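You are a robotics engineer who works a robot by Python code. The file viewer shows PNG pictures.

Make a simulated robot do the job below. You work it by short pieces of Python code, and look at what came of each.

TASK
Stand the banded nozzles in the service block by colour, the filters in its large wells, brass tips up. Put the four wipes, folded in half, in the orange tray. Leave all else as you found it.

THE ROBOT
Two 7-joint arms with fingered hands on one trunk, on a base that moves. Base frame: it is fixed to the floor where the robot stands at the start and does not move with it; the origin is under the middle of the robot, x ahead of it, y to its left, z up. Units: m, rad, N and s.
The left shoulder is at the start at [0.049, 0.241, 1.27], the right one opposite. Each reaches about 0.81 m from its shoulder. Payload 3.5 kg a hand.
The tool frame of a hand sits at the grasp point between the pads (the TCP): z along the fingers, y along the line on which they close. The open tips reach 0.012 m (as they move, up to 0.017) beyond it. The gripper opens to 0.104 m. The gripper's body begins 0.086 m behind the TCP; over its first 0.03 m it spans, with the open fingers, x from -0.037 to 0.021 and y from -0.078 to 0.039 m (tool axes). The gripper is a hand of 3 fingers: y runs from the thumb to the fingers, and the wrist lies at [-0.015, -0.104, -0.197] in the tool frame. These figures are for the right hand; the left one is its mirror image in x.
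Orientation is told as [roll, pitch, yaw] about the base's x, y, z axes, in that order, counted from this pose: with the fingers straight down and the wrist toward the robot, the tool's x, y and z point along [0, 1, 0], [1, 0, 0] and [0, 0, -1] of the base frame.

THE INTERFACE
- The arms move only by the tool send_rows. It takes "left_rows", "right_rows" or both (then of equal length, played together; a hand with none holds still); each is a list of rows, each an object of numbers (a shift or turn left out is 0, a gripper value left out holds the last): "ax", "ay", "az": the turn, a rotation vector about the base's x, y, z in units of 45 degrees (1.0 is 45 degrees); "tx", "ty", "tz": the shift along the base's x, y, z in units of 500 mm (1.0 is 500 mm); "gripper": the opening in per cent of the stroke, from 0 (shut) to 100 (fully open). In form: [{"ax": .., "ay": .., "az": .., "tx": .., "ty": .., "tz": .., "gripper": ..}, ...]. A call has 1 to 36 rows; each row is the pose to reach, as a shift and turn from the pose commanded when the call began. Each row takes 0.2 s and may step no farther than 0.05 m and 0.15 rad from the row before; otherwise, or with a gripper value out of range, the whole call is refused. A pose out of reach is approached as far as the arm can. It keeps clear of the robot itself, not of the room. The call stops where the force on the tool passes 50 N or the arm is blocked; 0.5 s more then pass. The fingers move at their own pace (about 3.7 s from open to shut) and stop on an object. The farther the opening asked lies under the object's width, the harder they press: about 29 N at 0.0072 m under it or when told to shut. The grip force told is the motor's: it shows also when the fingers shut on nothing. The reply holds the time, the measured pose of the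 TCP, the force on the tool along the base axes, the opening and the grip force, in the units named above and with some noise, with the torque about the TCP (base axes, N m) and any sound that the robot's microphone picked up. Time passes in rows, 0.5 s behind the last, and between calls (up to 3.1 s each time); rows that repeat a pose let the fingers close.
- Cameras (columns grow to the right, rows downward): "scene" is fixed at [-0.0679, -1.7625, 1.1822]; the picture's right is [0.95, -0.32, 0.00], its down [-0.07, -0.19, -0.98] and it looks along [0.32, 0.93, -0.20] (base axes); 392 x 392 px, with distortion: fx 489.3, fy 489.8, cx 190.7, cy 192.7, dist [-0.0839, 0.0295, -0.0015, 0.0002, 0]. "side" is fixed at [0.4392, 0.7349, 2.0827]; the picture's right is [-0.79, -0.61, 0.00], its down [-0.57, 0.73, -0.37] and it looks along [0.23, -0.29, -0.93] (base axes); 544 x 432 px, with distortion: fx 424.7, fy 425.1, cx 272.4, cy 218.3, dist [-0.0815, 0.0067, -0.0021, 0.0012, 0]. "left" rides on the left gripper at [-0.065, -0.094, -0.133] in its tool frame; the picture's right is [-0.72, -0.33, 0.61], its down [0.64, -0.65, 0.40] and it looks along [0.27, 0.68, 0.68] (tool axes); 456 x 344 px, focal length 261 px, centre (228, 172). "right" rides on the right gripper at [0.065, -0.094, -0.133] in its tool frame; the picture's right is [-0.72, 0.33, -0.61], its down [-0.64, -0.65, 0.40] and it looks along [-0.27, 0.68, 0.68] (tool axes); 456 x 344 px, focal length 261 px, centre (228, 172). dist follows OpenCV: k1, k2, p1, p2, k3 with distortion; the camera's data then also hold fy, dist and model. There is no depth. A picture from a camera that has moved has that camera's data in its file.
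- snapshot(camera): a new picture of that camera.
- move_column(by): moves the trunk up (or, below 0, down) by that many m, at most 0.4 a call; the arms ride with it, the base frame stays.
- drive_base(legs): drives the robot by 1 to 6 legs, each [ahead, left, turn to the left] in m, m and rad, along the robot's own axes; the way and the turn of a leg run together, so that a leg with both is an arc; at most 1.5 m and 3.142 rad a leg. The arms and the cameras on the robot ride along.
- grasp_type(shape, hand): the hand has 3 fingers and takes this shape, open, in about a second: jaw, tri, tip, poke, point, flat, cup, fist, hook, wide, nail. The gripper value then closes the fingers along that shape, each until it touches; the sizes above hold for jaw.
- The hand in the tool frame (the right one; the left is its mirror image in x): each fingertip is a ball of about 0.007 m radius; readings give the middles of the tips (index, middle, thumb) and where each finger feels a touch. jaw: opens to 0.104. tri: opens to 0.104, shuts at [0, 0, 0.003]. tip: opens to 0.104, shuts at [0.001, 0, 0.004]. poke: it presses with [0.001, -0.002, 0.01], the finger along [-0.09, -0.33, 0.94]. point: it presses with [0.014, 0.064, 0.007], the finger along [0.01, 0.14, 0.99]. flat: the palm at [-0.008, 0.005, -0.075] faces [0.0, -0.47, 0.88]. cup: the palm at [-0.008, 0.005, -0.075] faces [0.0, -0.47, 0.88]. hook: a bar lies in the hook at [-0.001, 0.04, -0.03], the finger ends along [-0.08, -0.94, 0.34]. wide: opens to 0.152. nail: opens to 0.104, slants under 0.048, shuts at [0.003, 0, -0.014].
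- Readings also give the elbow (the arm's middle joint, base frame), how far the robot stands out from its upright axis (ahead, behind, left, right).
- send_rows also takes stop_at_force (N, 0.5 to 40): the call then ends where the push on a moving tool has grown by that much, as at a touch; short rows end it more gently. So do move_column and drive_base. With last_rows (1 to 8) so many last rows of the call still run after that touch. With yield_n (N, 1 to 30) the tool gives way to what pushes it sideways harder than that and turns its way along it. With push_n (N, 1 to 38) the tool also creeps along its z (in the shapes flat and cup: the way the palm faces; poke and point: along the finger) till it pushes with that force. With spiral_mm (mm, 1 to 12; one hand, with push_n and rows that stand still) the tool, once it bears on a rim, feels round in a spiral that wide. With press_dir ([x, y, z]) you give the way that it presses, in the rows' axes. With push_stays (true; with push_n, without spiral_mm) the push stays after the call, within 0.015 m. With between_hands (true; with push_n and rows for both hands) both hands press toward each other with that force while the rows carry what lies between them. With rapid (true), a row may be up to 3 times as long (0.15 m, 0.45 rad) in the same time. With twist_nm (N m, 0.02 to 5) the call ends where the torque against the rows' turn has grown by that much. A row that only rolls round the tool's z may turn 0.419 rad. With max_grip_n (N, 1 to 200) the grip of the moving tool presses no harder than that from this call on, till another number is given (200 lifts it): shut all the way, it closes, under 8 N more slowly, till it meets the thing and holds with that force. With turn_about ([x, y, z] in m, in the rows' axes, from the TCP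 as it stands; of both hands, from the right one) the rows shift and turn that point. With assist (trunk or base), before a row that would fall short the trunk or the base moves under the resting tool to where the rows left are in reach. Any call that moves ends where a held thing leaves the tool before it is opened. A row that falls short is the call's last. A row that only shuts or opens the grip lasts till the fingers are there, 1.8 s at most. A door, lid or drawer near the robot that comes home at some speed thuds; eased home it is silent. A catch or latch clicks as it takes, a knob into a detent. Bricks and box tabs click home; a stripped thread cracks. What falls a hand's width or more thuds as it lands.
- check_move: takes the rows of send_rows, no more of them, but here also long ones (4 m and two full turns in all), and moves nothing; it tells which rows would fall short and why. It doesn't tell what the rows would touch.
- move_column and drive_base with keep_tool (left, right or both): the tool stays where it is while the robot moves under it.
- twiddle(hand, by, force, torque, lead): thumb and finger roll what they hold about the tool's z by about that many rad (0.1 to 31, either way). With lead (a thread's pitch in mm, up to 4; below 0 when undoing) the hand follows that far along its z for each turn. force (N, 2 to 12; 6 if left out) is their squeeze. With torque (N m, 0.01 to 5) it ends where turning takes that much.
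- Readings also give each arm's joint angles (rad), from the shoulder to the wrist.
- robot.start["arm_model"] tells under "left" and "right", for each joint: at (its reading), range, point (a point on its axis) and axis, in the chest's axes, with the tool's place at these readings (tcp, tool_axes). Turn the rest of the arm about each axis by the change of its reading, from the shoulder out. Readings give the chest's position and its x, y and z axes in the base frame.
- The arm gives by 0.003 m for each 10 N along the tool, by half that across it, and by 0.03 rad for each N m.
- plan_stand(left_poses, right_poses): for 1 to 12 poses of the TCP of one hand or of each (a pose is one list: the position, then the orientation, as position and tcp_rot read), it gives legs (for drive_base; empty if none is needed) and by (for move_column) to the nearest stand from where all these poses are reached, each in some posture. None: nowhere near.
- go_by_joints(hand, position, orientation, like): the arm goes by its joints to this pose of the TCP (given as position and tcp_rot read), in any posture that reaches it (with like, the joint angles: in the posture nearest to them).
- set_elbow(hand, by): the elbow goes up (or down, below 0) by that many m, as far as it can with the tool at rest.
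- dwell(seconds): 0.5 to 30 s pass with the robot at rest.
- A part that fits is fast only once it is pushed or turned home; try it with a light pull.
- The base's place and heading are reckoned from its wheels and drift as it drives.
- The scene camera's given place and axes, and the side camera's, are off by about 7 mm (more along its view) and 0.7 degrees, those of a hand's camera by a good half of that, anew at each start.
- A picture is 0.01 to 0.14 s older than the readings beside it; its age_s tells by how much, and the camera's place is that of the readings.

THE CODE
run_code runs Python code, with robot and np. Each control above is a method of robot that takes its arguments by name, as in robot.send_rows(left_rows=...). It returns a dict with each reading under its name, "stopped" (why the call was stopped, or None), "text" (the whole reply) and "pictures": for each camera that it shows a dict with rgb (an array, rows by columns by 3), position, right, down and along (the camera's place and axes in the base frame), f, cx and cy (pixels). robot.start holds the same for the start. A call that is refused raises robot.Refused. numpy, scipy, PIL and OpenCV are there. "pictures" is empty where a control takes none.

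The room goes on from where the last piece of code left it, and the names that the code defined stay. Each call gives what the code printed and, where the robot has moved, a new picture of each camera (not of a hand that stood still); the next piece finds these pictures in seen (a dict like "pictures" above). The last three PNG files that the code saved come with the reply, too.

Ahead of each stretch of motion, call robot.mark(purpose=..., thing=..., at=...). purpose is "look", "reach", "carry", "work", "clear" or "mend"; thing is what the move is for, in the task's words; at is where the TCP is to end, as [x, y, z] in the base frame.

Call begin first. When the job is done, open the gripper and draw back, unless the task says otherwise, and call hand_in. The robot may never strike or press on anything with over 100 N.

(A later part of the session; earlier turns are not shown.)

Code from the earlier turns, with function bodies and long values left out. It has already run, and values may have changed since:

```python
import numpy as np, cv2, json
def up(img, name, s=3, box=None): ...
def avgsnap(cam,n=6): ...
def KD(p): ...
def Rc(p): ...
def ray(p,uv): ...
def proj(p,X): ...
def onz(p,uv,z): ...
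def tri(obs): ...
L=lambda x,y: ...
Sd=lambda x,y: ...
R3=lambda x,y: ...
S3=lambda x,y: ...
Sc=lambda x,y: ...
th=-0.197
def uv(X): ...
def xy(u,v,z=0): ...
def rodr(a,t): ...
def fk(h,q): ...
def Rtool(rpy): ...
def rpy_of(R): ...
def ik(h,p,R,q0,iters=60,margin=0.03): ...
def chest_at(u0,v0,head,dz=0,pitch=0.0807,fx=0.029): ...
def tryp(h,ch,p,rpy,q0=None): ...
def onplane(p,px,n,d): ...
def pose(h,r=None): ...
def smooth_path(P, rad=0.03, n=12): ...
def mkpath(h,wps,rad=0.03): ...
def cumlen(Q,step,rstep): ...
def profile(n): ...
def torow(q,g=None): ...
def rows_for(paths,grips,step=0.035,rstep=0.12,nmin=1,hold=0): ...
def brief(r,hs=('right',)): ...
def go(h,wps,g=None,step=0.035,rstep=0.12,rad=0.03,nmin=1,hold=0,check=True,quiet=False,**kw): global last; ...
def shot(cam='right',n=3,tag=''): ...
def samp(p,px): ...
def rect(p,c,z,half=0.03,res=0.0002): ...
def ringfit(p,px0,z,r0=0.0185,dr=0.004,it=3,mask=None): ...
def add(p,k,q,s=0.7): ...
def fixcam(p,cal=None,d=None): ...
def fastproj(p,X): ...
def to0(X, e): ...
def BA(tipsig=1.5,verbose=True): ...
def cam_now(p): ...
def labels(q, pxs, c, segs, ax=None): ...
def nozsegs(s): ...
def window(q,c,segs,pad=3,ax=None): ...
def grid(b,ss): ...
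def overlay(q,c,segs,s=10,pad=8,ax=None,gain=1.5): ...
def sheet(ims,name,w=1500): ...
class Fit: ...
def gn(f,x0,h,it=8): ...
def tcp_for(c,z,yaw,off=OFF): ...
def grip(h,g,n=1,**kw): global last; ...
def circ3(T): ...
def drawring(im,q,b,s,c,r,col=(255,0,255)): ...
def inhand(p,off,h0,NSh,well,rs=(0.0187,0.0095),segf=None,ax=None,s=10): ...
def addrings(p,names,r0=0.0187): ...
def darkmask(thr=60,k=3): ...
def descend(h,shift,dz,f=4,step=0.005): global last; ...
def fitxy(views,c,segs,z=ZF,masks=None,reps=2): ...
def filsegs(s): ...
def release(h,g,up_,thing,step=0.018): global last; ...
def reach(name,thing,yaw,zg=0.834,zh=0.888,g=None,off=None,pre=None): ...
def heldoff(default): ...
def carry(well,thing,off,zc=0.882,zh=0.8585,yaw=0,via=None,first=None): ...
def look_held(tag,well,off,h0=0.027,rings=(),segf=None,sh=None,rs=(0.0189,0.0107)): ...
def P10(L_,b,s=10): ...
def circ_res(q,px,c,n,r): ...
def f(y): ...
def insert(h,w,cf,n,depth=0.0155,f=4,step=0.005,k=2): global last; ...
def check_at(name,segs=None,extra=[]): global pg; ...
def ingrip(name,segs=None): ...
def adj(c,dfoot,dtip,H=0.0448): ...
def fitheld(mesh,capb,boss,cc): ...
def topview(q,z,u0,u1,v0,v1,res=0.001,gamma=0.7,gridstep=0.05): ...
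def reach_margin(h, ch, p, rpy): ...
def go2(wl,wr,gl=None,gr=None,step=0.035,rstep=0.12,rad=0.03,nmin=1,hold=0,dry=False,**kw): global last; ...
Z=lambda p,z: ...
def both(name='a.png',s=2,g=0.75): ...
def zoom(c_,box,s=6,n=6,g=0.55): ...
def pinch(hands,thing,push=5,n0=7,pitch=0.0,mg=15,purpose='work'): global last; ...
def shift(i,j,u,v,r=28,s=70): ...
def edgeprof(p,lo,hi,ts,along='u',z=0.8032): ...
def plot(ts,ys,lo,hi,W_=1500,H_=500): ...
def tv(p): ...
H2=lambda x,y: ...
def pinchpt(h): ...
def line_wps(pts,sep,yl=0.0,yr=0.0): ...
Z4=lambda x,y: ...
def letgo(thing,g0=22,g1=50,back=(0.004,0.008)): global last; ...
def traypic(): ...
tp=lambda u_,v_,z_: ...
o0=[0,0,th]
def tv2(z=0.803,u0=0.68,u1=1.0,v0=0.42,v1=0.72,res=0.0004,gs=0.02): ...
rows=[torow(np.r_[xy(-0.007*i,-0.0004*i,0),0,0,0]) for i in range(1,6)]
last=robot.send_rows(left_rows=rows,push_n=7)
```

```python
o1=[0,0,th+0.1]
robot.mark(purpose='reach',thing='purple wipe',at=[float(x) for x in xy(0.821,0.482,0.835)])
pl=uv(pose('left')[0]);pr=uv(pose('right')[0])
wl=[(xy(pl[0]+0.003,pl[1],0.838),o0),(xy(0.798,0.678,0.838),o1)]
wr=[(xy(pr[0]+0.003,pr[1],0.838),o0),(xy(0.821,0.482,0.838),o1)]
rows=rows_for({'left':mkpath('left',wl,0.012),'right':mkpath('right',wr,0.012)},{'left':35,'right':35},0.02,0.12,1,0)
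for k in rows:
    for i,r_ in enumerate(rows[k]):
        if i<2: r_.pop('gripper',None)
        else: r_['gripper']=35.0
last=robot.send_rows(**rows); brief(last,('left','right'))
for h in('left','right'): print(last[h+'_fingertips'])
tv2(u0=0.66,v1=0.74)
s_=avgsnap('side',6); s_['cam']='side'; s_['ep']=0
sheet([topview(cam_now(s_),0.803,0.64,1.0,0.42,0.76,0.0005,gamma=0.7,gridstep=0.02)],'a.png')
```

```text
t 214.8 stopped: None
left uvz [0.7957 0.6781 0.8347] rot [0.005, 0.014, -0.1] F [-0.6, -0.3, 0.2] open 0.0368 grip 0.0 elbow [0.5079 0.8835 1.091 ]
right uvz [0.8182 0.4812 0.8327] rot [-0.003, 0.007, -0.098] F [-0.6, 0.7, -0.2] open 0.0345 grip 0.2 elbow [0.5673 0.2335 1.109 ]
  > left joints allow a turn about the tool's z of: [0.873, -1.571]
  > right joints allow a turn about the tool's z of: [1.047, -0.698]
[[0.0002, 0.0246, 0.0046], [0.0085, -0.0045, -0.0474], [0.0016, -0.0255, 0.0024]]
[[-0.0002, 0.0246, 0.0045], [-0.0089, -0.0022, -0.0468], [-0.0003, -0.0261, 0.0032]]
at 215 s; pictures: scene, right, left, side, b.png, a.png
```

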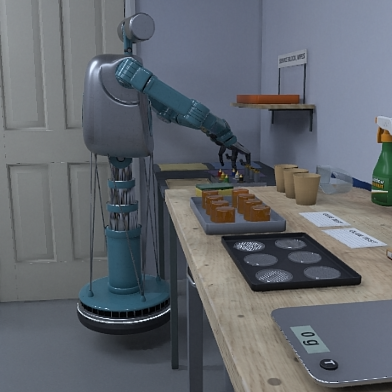

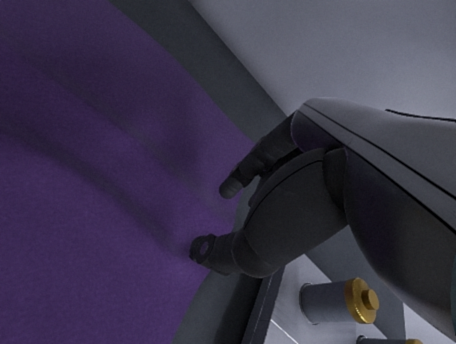

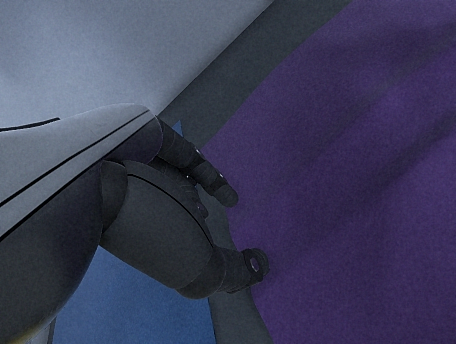

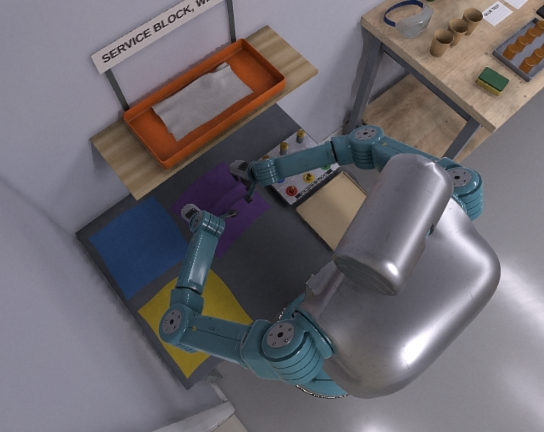

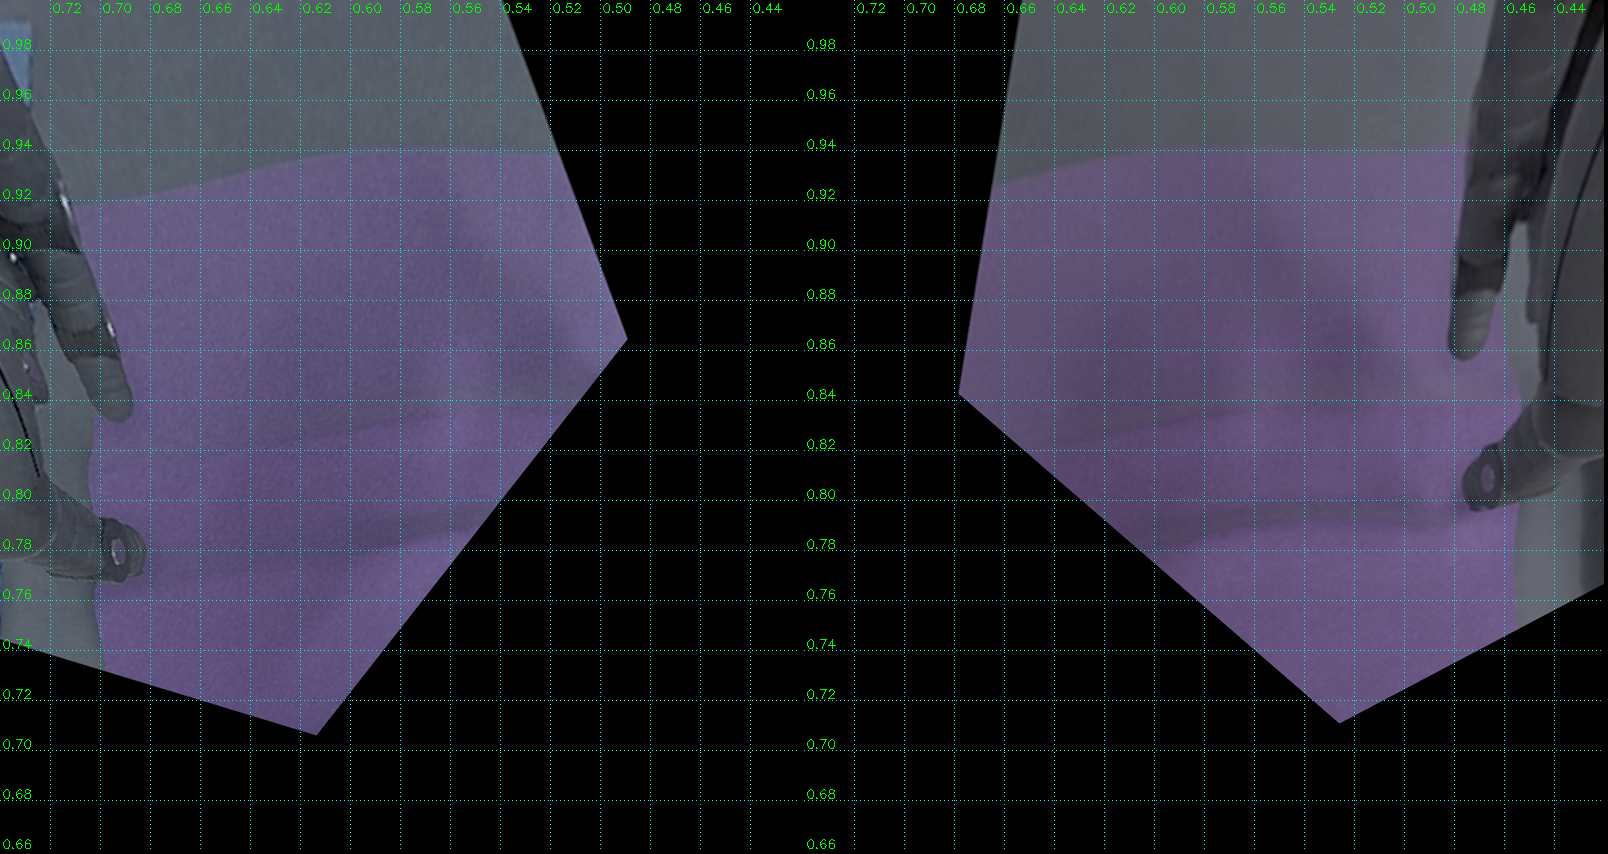

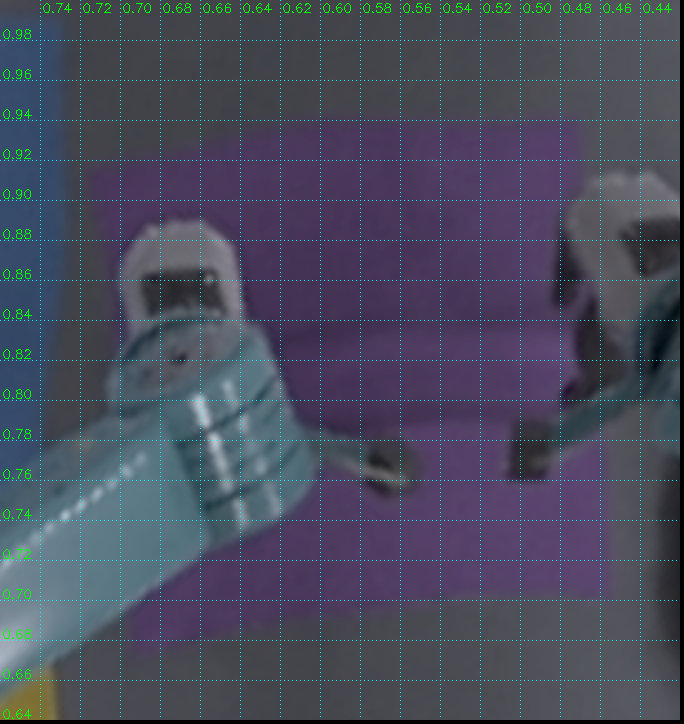

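```python
robot.mark(purpose='reach',thing='purple wipe',at=[float(x) for x in xy(0.829,0.480,0.813)])
go2([(xy(0.806,0.678,0.828),o1),(xy(0.806,0.678,0.816),o1)],[(xy(0.829,0.480,0.828),o1),(xy(0.829,0.480,0.816),o1)],step=0.01,rad=0.005)
def pinch2(hands,thing,push=6,n0=5,mg=14,n1=3):
    global last
    robot.mark(purpose='work',thing=thing,at=list(map(float,pose(hands[-1])[0]-[0,0,0.003])))
    rows=[torow(np.zeros(6))]*n0+[torow(np.zeros(6),0.0)]*n1
    last=robot.send_rows(**{h+'_rows':rows for h in hands},push_n=push,max_grip_n=mg); brief(last,hands)
    for h in hands:
        T=np.array(last[h+'_fingertips']);print(h,T[0],T[2],round(np.linalg.norm(T[0]-T[2]),4))
    sheet([zoom('left',(190,130,350,280),s=6),zoom('right',(110,130,270,280),s=6)],'a.png',2000)
pinch2(('left','right'),'purple wipe')
tv2(u0=0.68,v1=0.74)
```

```text
t 215.9 stopped: None
left uvz [0.8063 0.6781 0.8158] rot [0.002, 0.0, -0.099] F [0.0, -0.1, 0.6] open 0.0368 grip 0.0 elbow [0.5108 0.8739 1.087 ]
right uvz [0.8291 0.4796 0.8159] rot [-0.004, 0.007, -0.099] F [-0.4, 0.5, 0.5] open 0.0345 grip 0.1 elbow [0.5647 0.2463 1.105 ]
  > left joints allow a turn about the tool's z of: [0.698, -1.396]
  > right joints allow a turn about the tool's z of: [0.873, -0.524]
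t 219.6 stopped: None
left uvz [0.8051 0.6776 0.8115] rot [0.0, 0.0, -0.099] F [-1.4, -0.1, 4.4] open 0.007 grip 14.3 elbow [0.5101 0.8727 1.085 ]
right uvz [0.8284 0.4802 0.8111] rot [0.0, 0.0, -0.098] F [-1.8, 0.0, 6.6] open 0.0148 grip 13.9 elbow [0.5633 0.2481 1.102 ]
  > left_mean force: [0.0, -0.03, 5.06]
  > right_mean force: [-0.48, -0.09, 4.84]
  > right_touch: [[0.0045, 0.0133, 0.011], -, -]
  > left joints allow a turn about the tool's z of: [0.698, -1.396]
  > right joints allow a turn about the tool's z of: [0.873, -0.524]
left [-0.0018  0.003   0.0022] [ 0.0002 -0.0109  0.0021] 0.014
right [0.0011 0.0116 0.0028] [ 0.0004 -0.0033 -0.0004] 0.0153
at 220 s; pictures: scene, right, left, side, a.png, b.png
```

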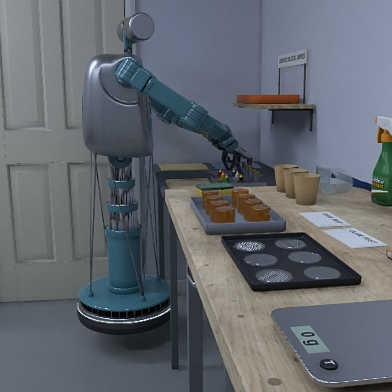

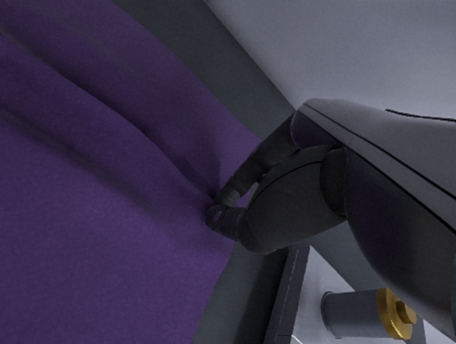

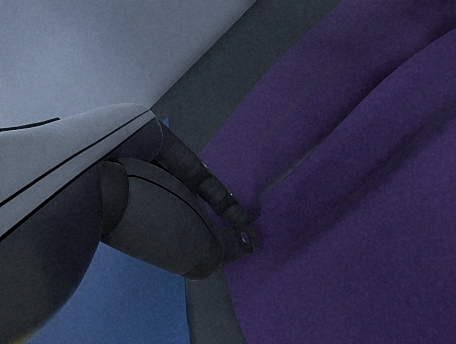

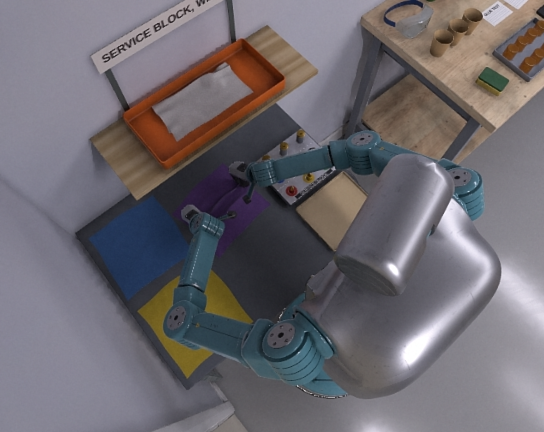

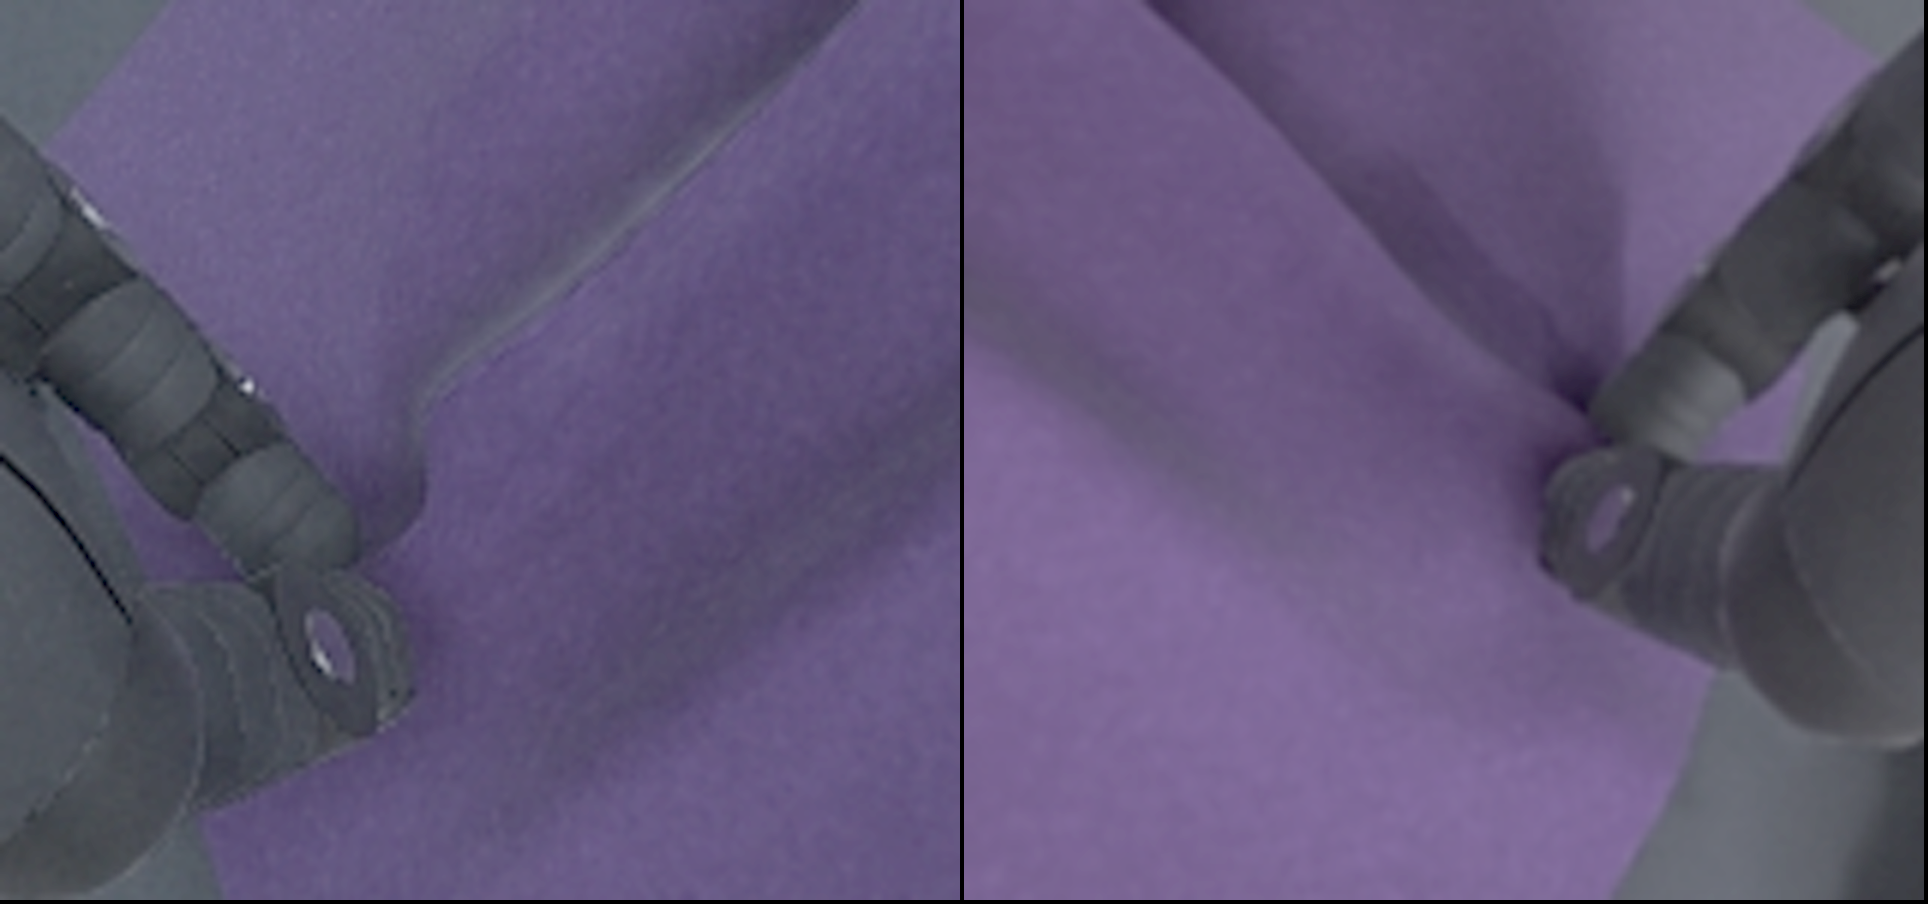

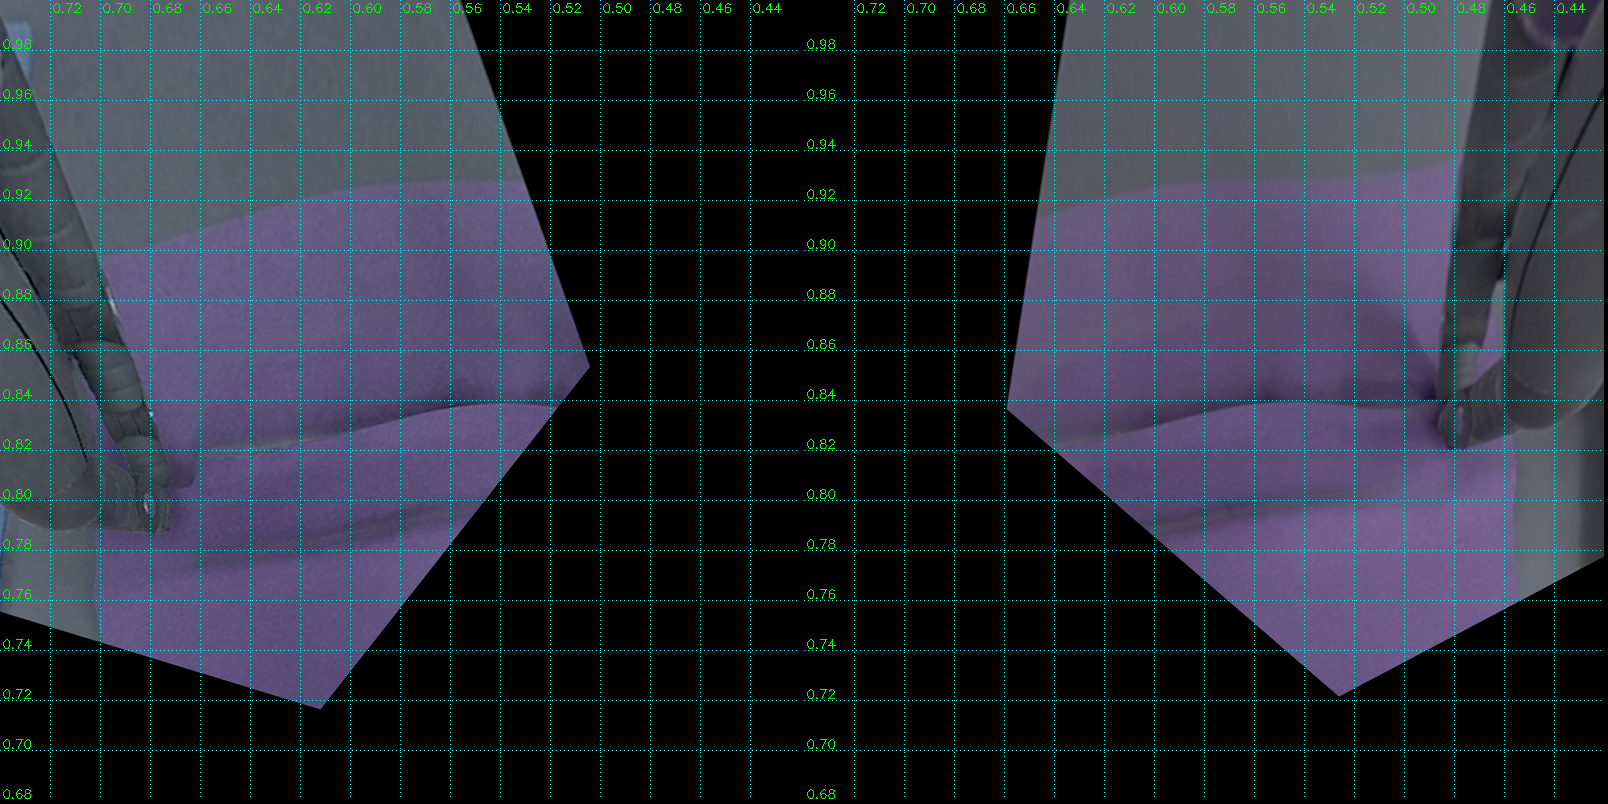

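```python
robot.mark(purpose='carry',thing='purple wipe',at=[float(x) for x in xy(0.80,0.481,0.965)])
go2([(xy(0.805,0.677,0.85),o1),(xy(0.798,0.676,0.965),[0,0,th+0.05])],[(xy(0.828,0.481,0.85),o1),(xy(0.805,0.480,0.965),[0,0,th+0.05])],step=0.014,rad=0.01)
for h in('left','right'):
    T=np.array(last[h+'_fingertips']);print(h,T[0],T[2],round(np.linalg.norm(T[0]-T[2]),4))
both()
```

```text
t 222.6 stopped: None
left uvz [0.799  0.6772 0.9629] rot [0.002, 0.0, -0.14] F [0.2, 0.3, -0.2] open 0.0061 grip 14.4 elbow [0.5263 0.9086 1.14  ]
right uvz [0.805  0.4792 0.9618] rot [-0.003, 0.009, -0.148] F [0.0, 0.3, -0.2] open 0.0101 grip 14.8 elbow [0.5861 0.2057 1.156 ]
  > left joints allow a turn about the tool's z of: [2.269, -2.269]
  > right joints allow a turn about the tool's z of: [1.396, -1.92]
left [-0.0019  0.0038  0.0026] [-0.0009 -0.0104  0.0018] 0.0143
right [0.0013 0.0133 0.0031] [-0.0001 -0.0023  0.0004] 0.0159
at 223 s; pictures: scene, right, left, side, a.png
```

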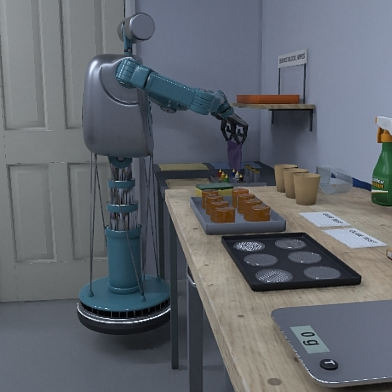

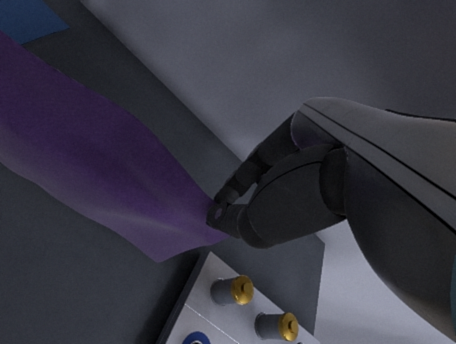

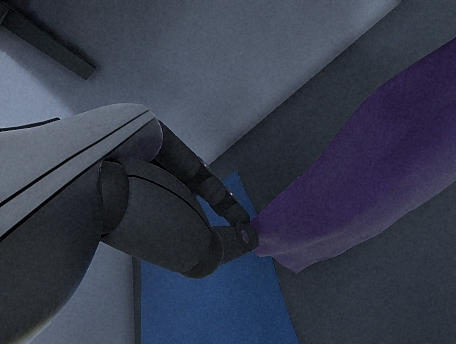

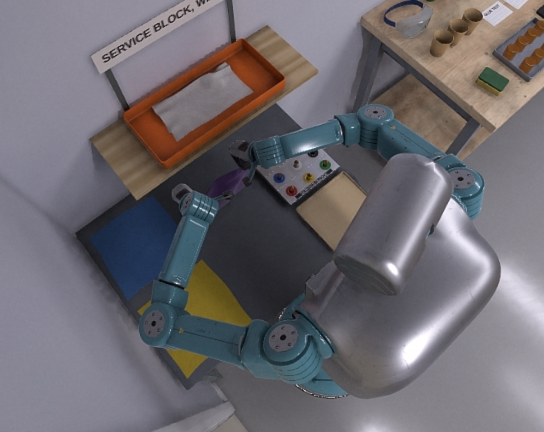

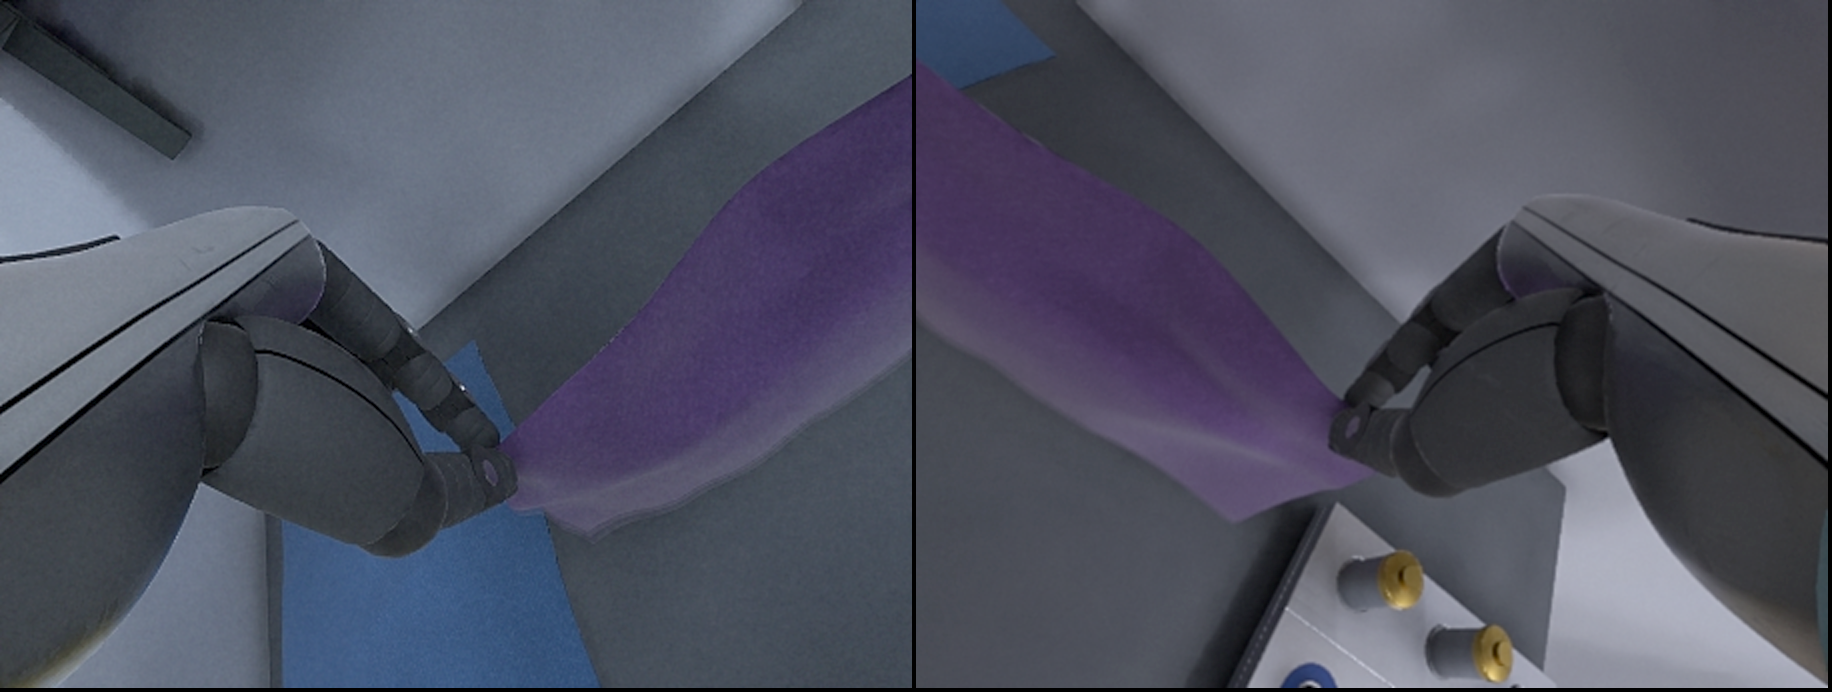

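```python
PP={h:pinchpt(h) for h in('left','right')}
pp={h:uv(pose(h)[0]+pose(h)[1]@PP[h]) for h in PP}; print(pp)
sep=float(np.linalg.norm(pp['left']-pp['right']));print(sep)
sep=min(sep+0.001,0.203)
wl,wr=line_wps([(0.735,0.55,1.07,-0.15),(0.745,0.50,1.32,-0.45),(0.87,0.489,1.322,-0.45)],sep)
robot.mark(purpose='carry',thing='purple wipe',at=[float(x) for x in wr[-1][0]])
go2(wl,wr,step=0.03,rad=0.055)
for h in('left','right'):
    T=np.array(last[h+'_fingertips']);print(h,T[0],T[2],round(np.linalg.norm(T[0]-T[2]),4))
both()
sheet([zoom('scene',(205,30,305,125),s=9,n=8,g=0.8)],'b.png')
```

```text
{'left': array([0.7958, 0.6756, 0.9607]), 'right': array([0.8104, 0.4801, 0.96  ])}
0.19606553233142218
t 227.2 stopped: None
left uvz [0.872  0.5886 1.3249] rot [-0.004, -0.45, -0.199] F [1.9, 1.2, 0.1] open 0.0029 grip 13.5 elbow [0.5881 0.8342 1.335 ]
right uvz [0.865  0.3901 1.3212] rot [0.002, -0.452, -0.197] F [-0.8, 0.9, -0.8] open 0.0101 grip 14.2 elbow [0.5823 0.1427 1.334 ]
  > left joints allow a turn about the tool's z of: [1.745, -1.571]
  > right joints allow a turn about the tool's z of: [1.745, -1.92]
left [-0.0012  0.0037  0.0036] [-0.0001 -0.0086  0.0017] 0.0125
right [0.0013 0.0133 0.0031] [-0.0001 -0.0023  0.0004] 0.0159
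at 228 s; pictures: scene, right, left, side, a.png, b.png
```

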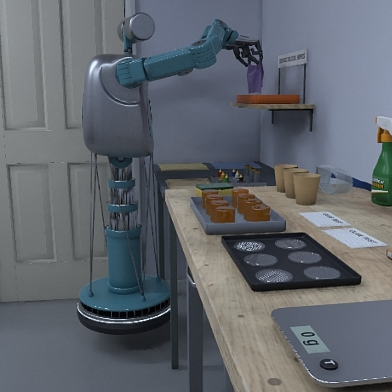

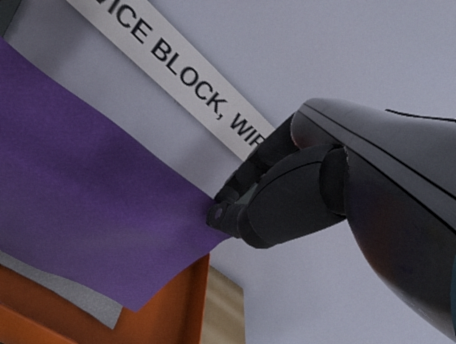

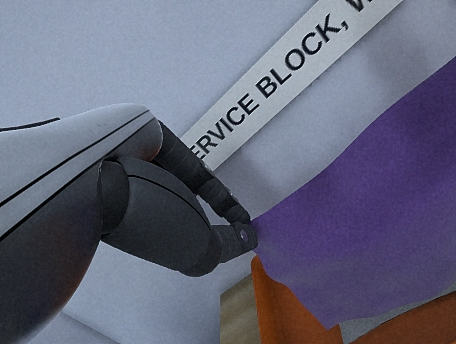

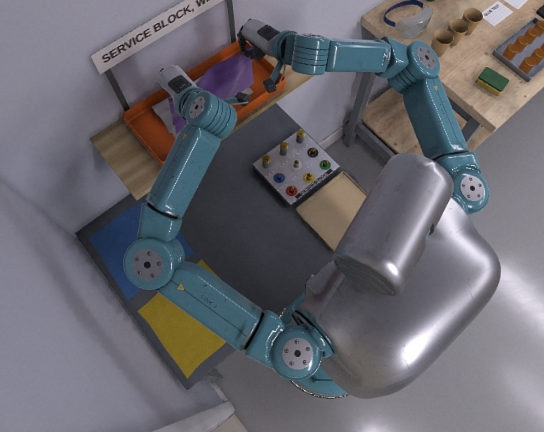

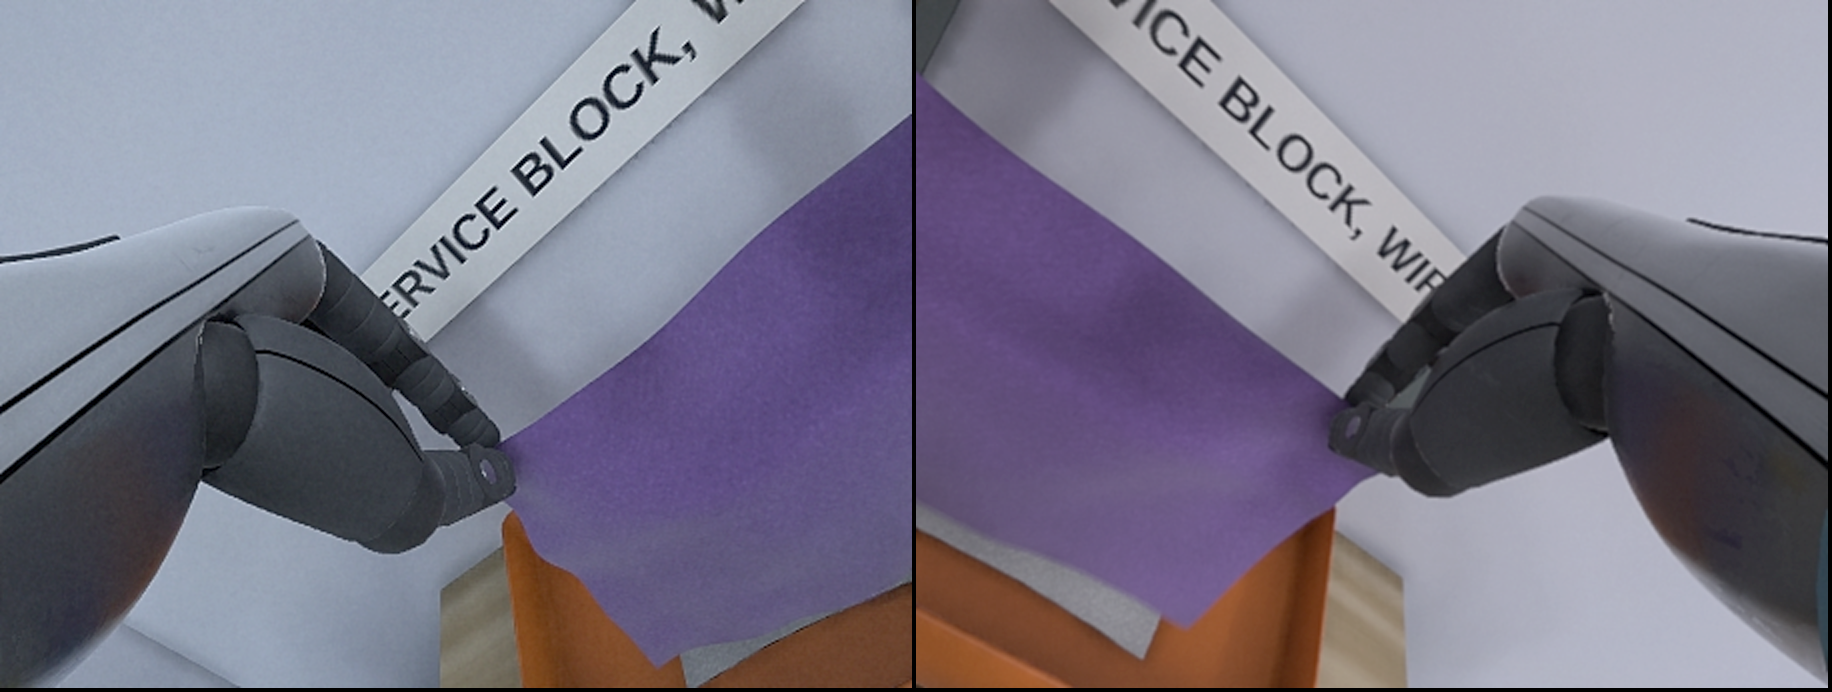

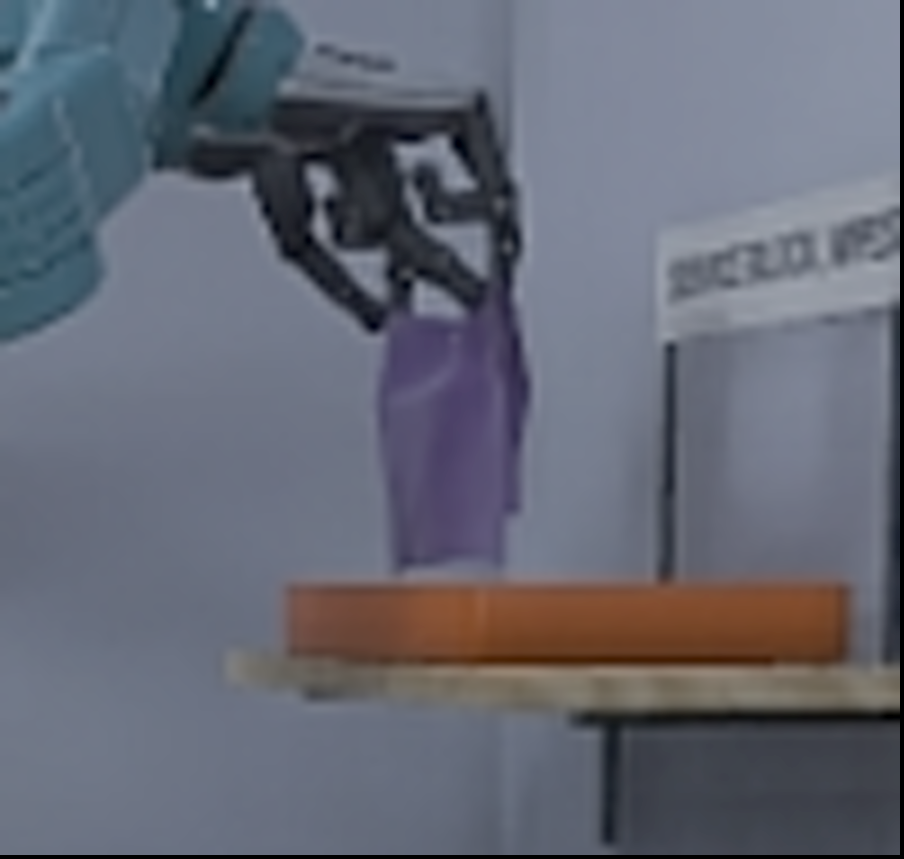

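```python
wl,wr=line_wps([(0.874,0.489,1.298,-0.42),(0.874,0.489,1.282,-0.39),(0.918,0.489,1.243,-0.35),(0.992,0.489,1.169,-0.3)],sep)
robot.mark(purpose='carry',thing='purple wipe',at=[float(x) for x in wr[-1][0]])
go2(wl,wr,step=0.016,rad=0.015)
for h in('left','right'):
    T=np.array(last[h+'_fingertips']);print(h,T[0],T[2],round(np.linalg.norm(T[0]-T[2]),4))
both()
s_=avgsnap('side',6); s_['cam']='side'; s_['ep']=0
sheet([topview(cam_now(s_),1.153,0.8,1.06,0.26,0.72,0.0004,gamma=0.8)],'b.png')
```

```text
t 232.0 stopped: None
left uvz [0.9938 0.5887 1.1725] rot [-0.002, -0.307, -0.197] F [1.4, 0.4, 0.5] open 0.0029 grip 13.6 elbow [0.609  0.7599 1.273 ]
right uvz [0.9863 0.3901 1.1694] rot [0.002, -0.305, -0.199] F [-0.5, 0.4, 0.0] open 0.0101 grip 13.9 elbow [0.61   0.2084 1.269 ]
  > left joints allow a turn about the tool's z of: [0.698, -0.524]
  > right joints allow a turn about the tool's z of: [0.873, -0.873]
left [-0.0019  0.0041  0.0038] [-0.0001 -0.0086  0.0017] 0.013
right [0.0013 0.0133 0.0031] [-0.0001 -0.0023  0.0004] 0.0159
at 232 s; pictures: scene, right, left, side, a.png, b.png
```

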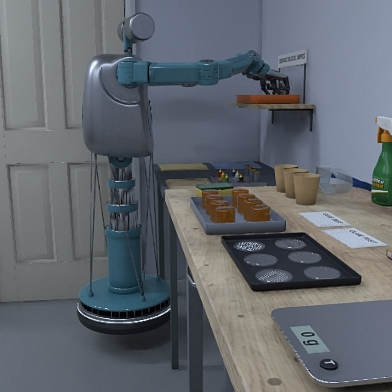

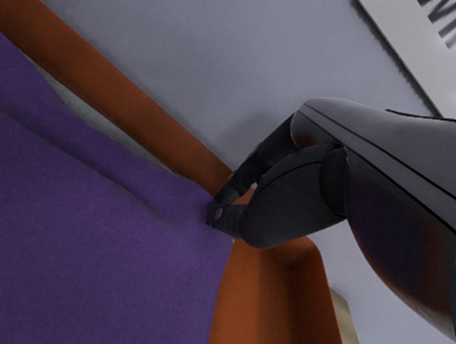

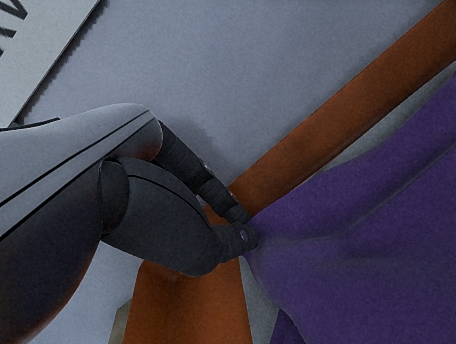

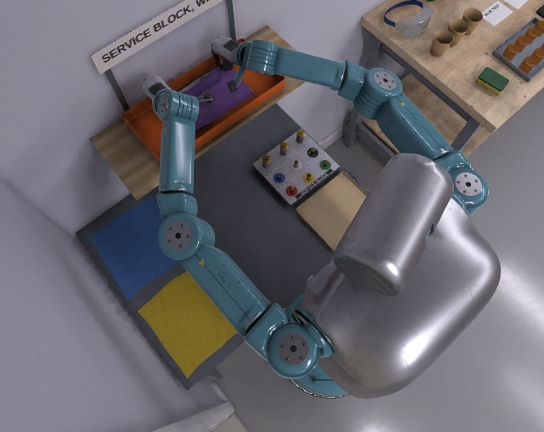

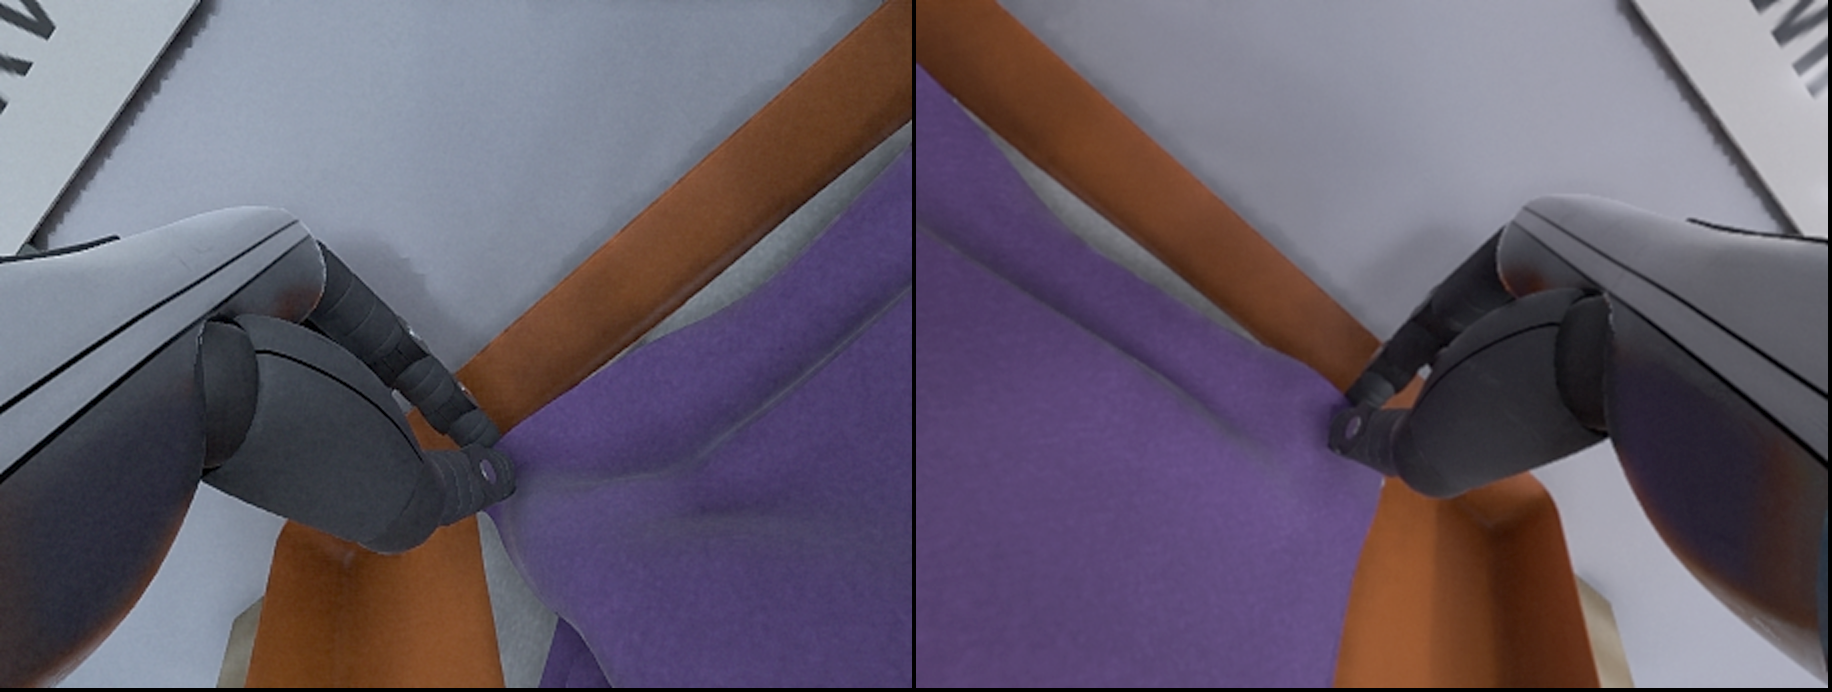

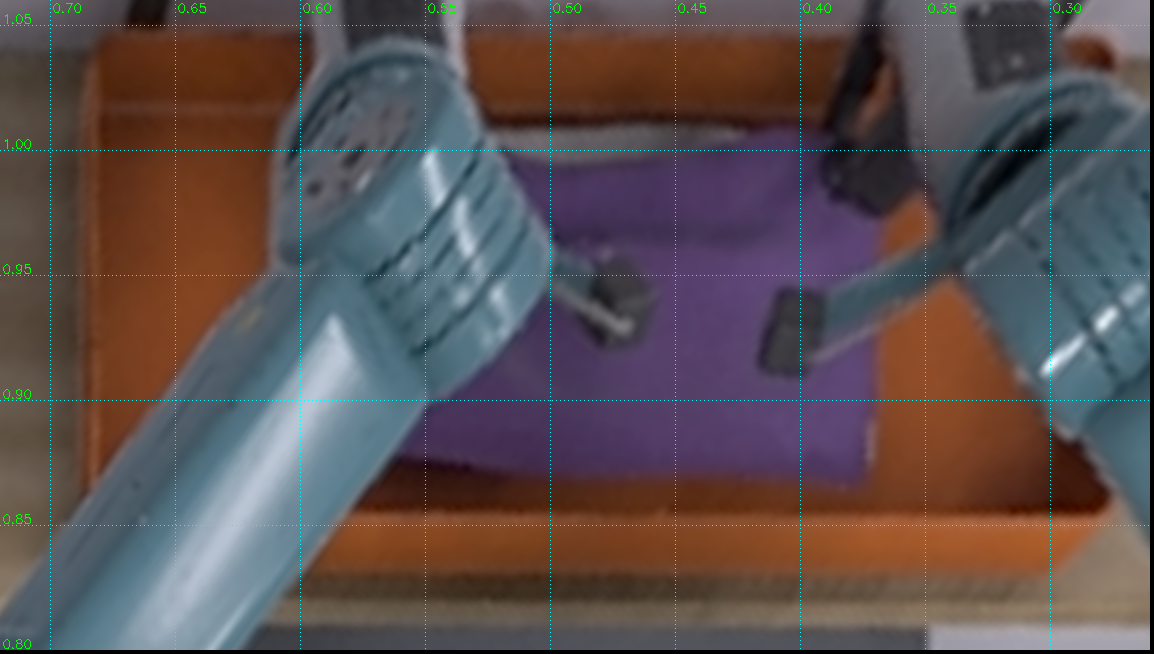

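```python
p,R_=pose('left')
robot.mark(purpose='carry',thing='purple wipe',at=[float(x) for x in p+xy(0,0.019,-0.002)])
go2([(p+xy(0.0,0.019,-0.002),R_)],None,step=0.007)
letgo('purple wipe')
traypic()
```

```text
t 233.2 stopped: None
left uvz [0.9935 0.6063 1.1706] rot [0.0, -0.3, -0.199] F [1.3, -2.1, 0.5] open 0.0029 grip 13.6 elbow [0.6083 0.774  1.27  ]
right uvz [0.9861 0.3911 1.1697] rot [0.004, -0.305, -0.197] F [-0.2, 3.0, -0.4] open 0.0101 grip 13.6 elbow [0.61   0.2084 1.268 ]
  > left joints allow a turn about the tool's z of: [0.698, -0.698]
t 236.5 stopped: None
left uvz [0.7843 0.6084 1.2407] rot [0.0, -0.302, -0.196] F [2.2, 0.3, 0.4] open 0.0513 grip 0.2 elbow [0.5771 0.879  1.296 ]
right uvz [0.7763 0.3896 1.2392] rot [-0.002, -0.302, -0.196] F [-0.1, 0.6, -0.2] open 0.051 grip 0.2 elbow [0.5737 0.1145 1.303 ]
  > left joints allow a turn about the tool's z of: [3.491, -2.443]
  > right joints allow a turn about the tool's z of: [2.269, -3.665]
at 236 s; pictures: scene, right, left, side, a.png, b.png
```

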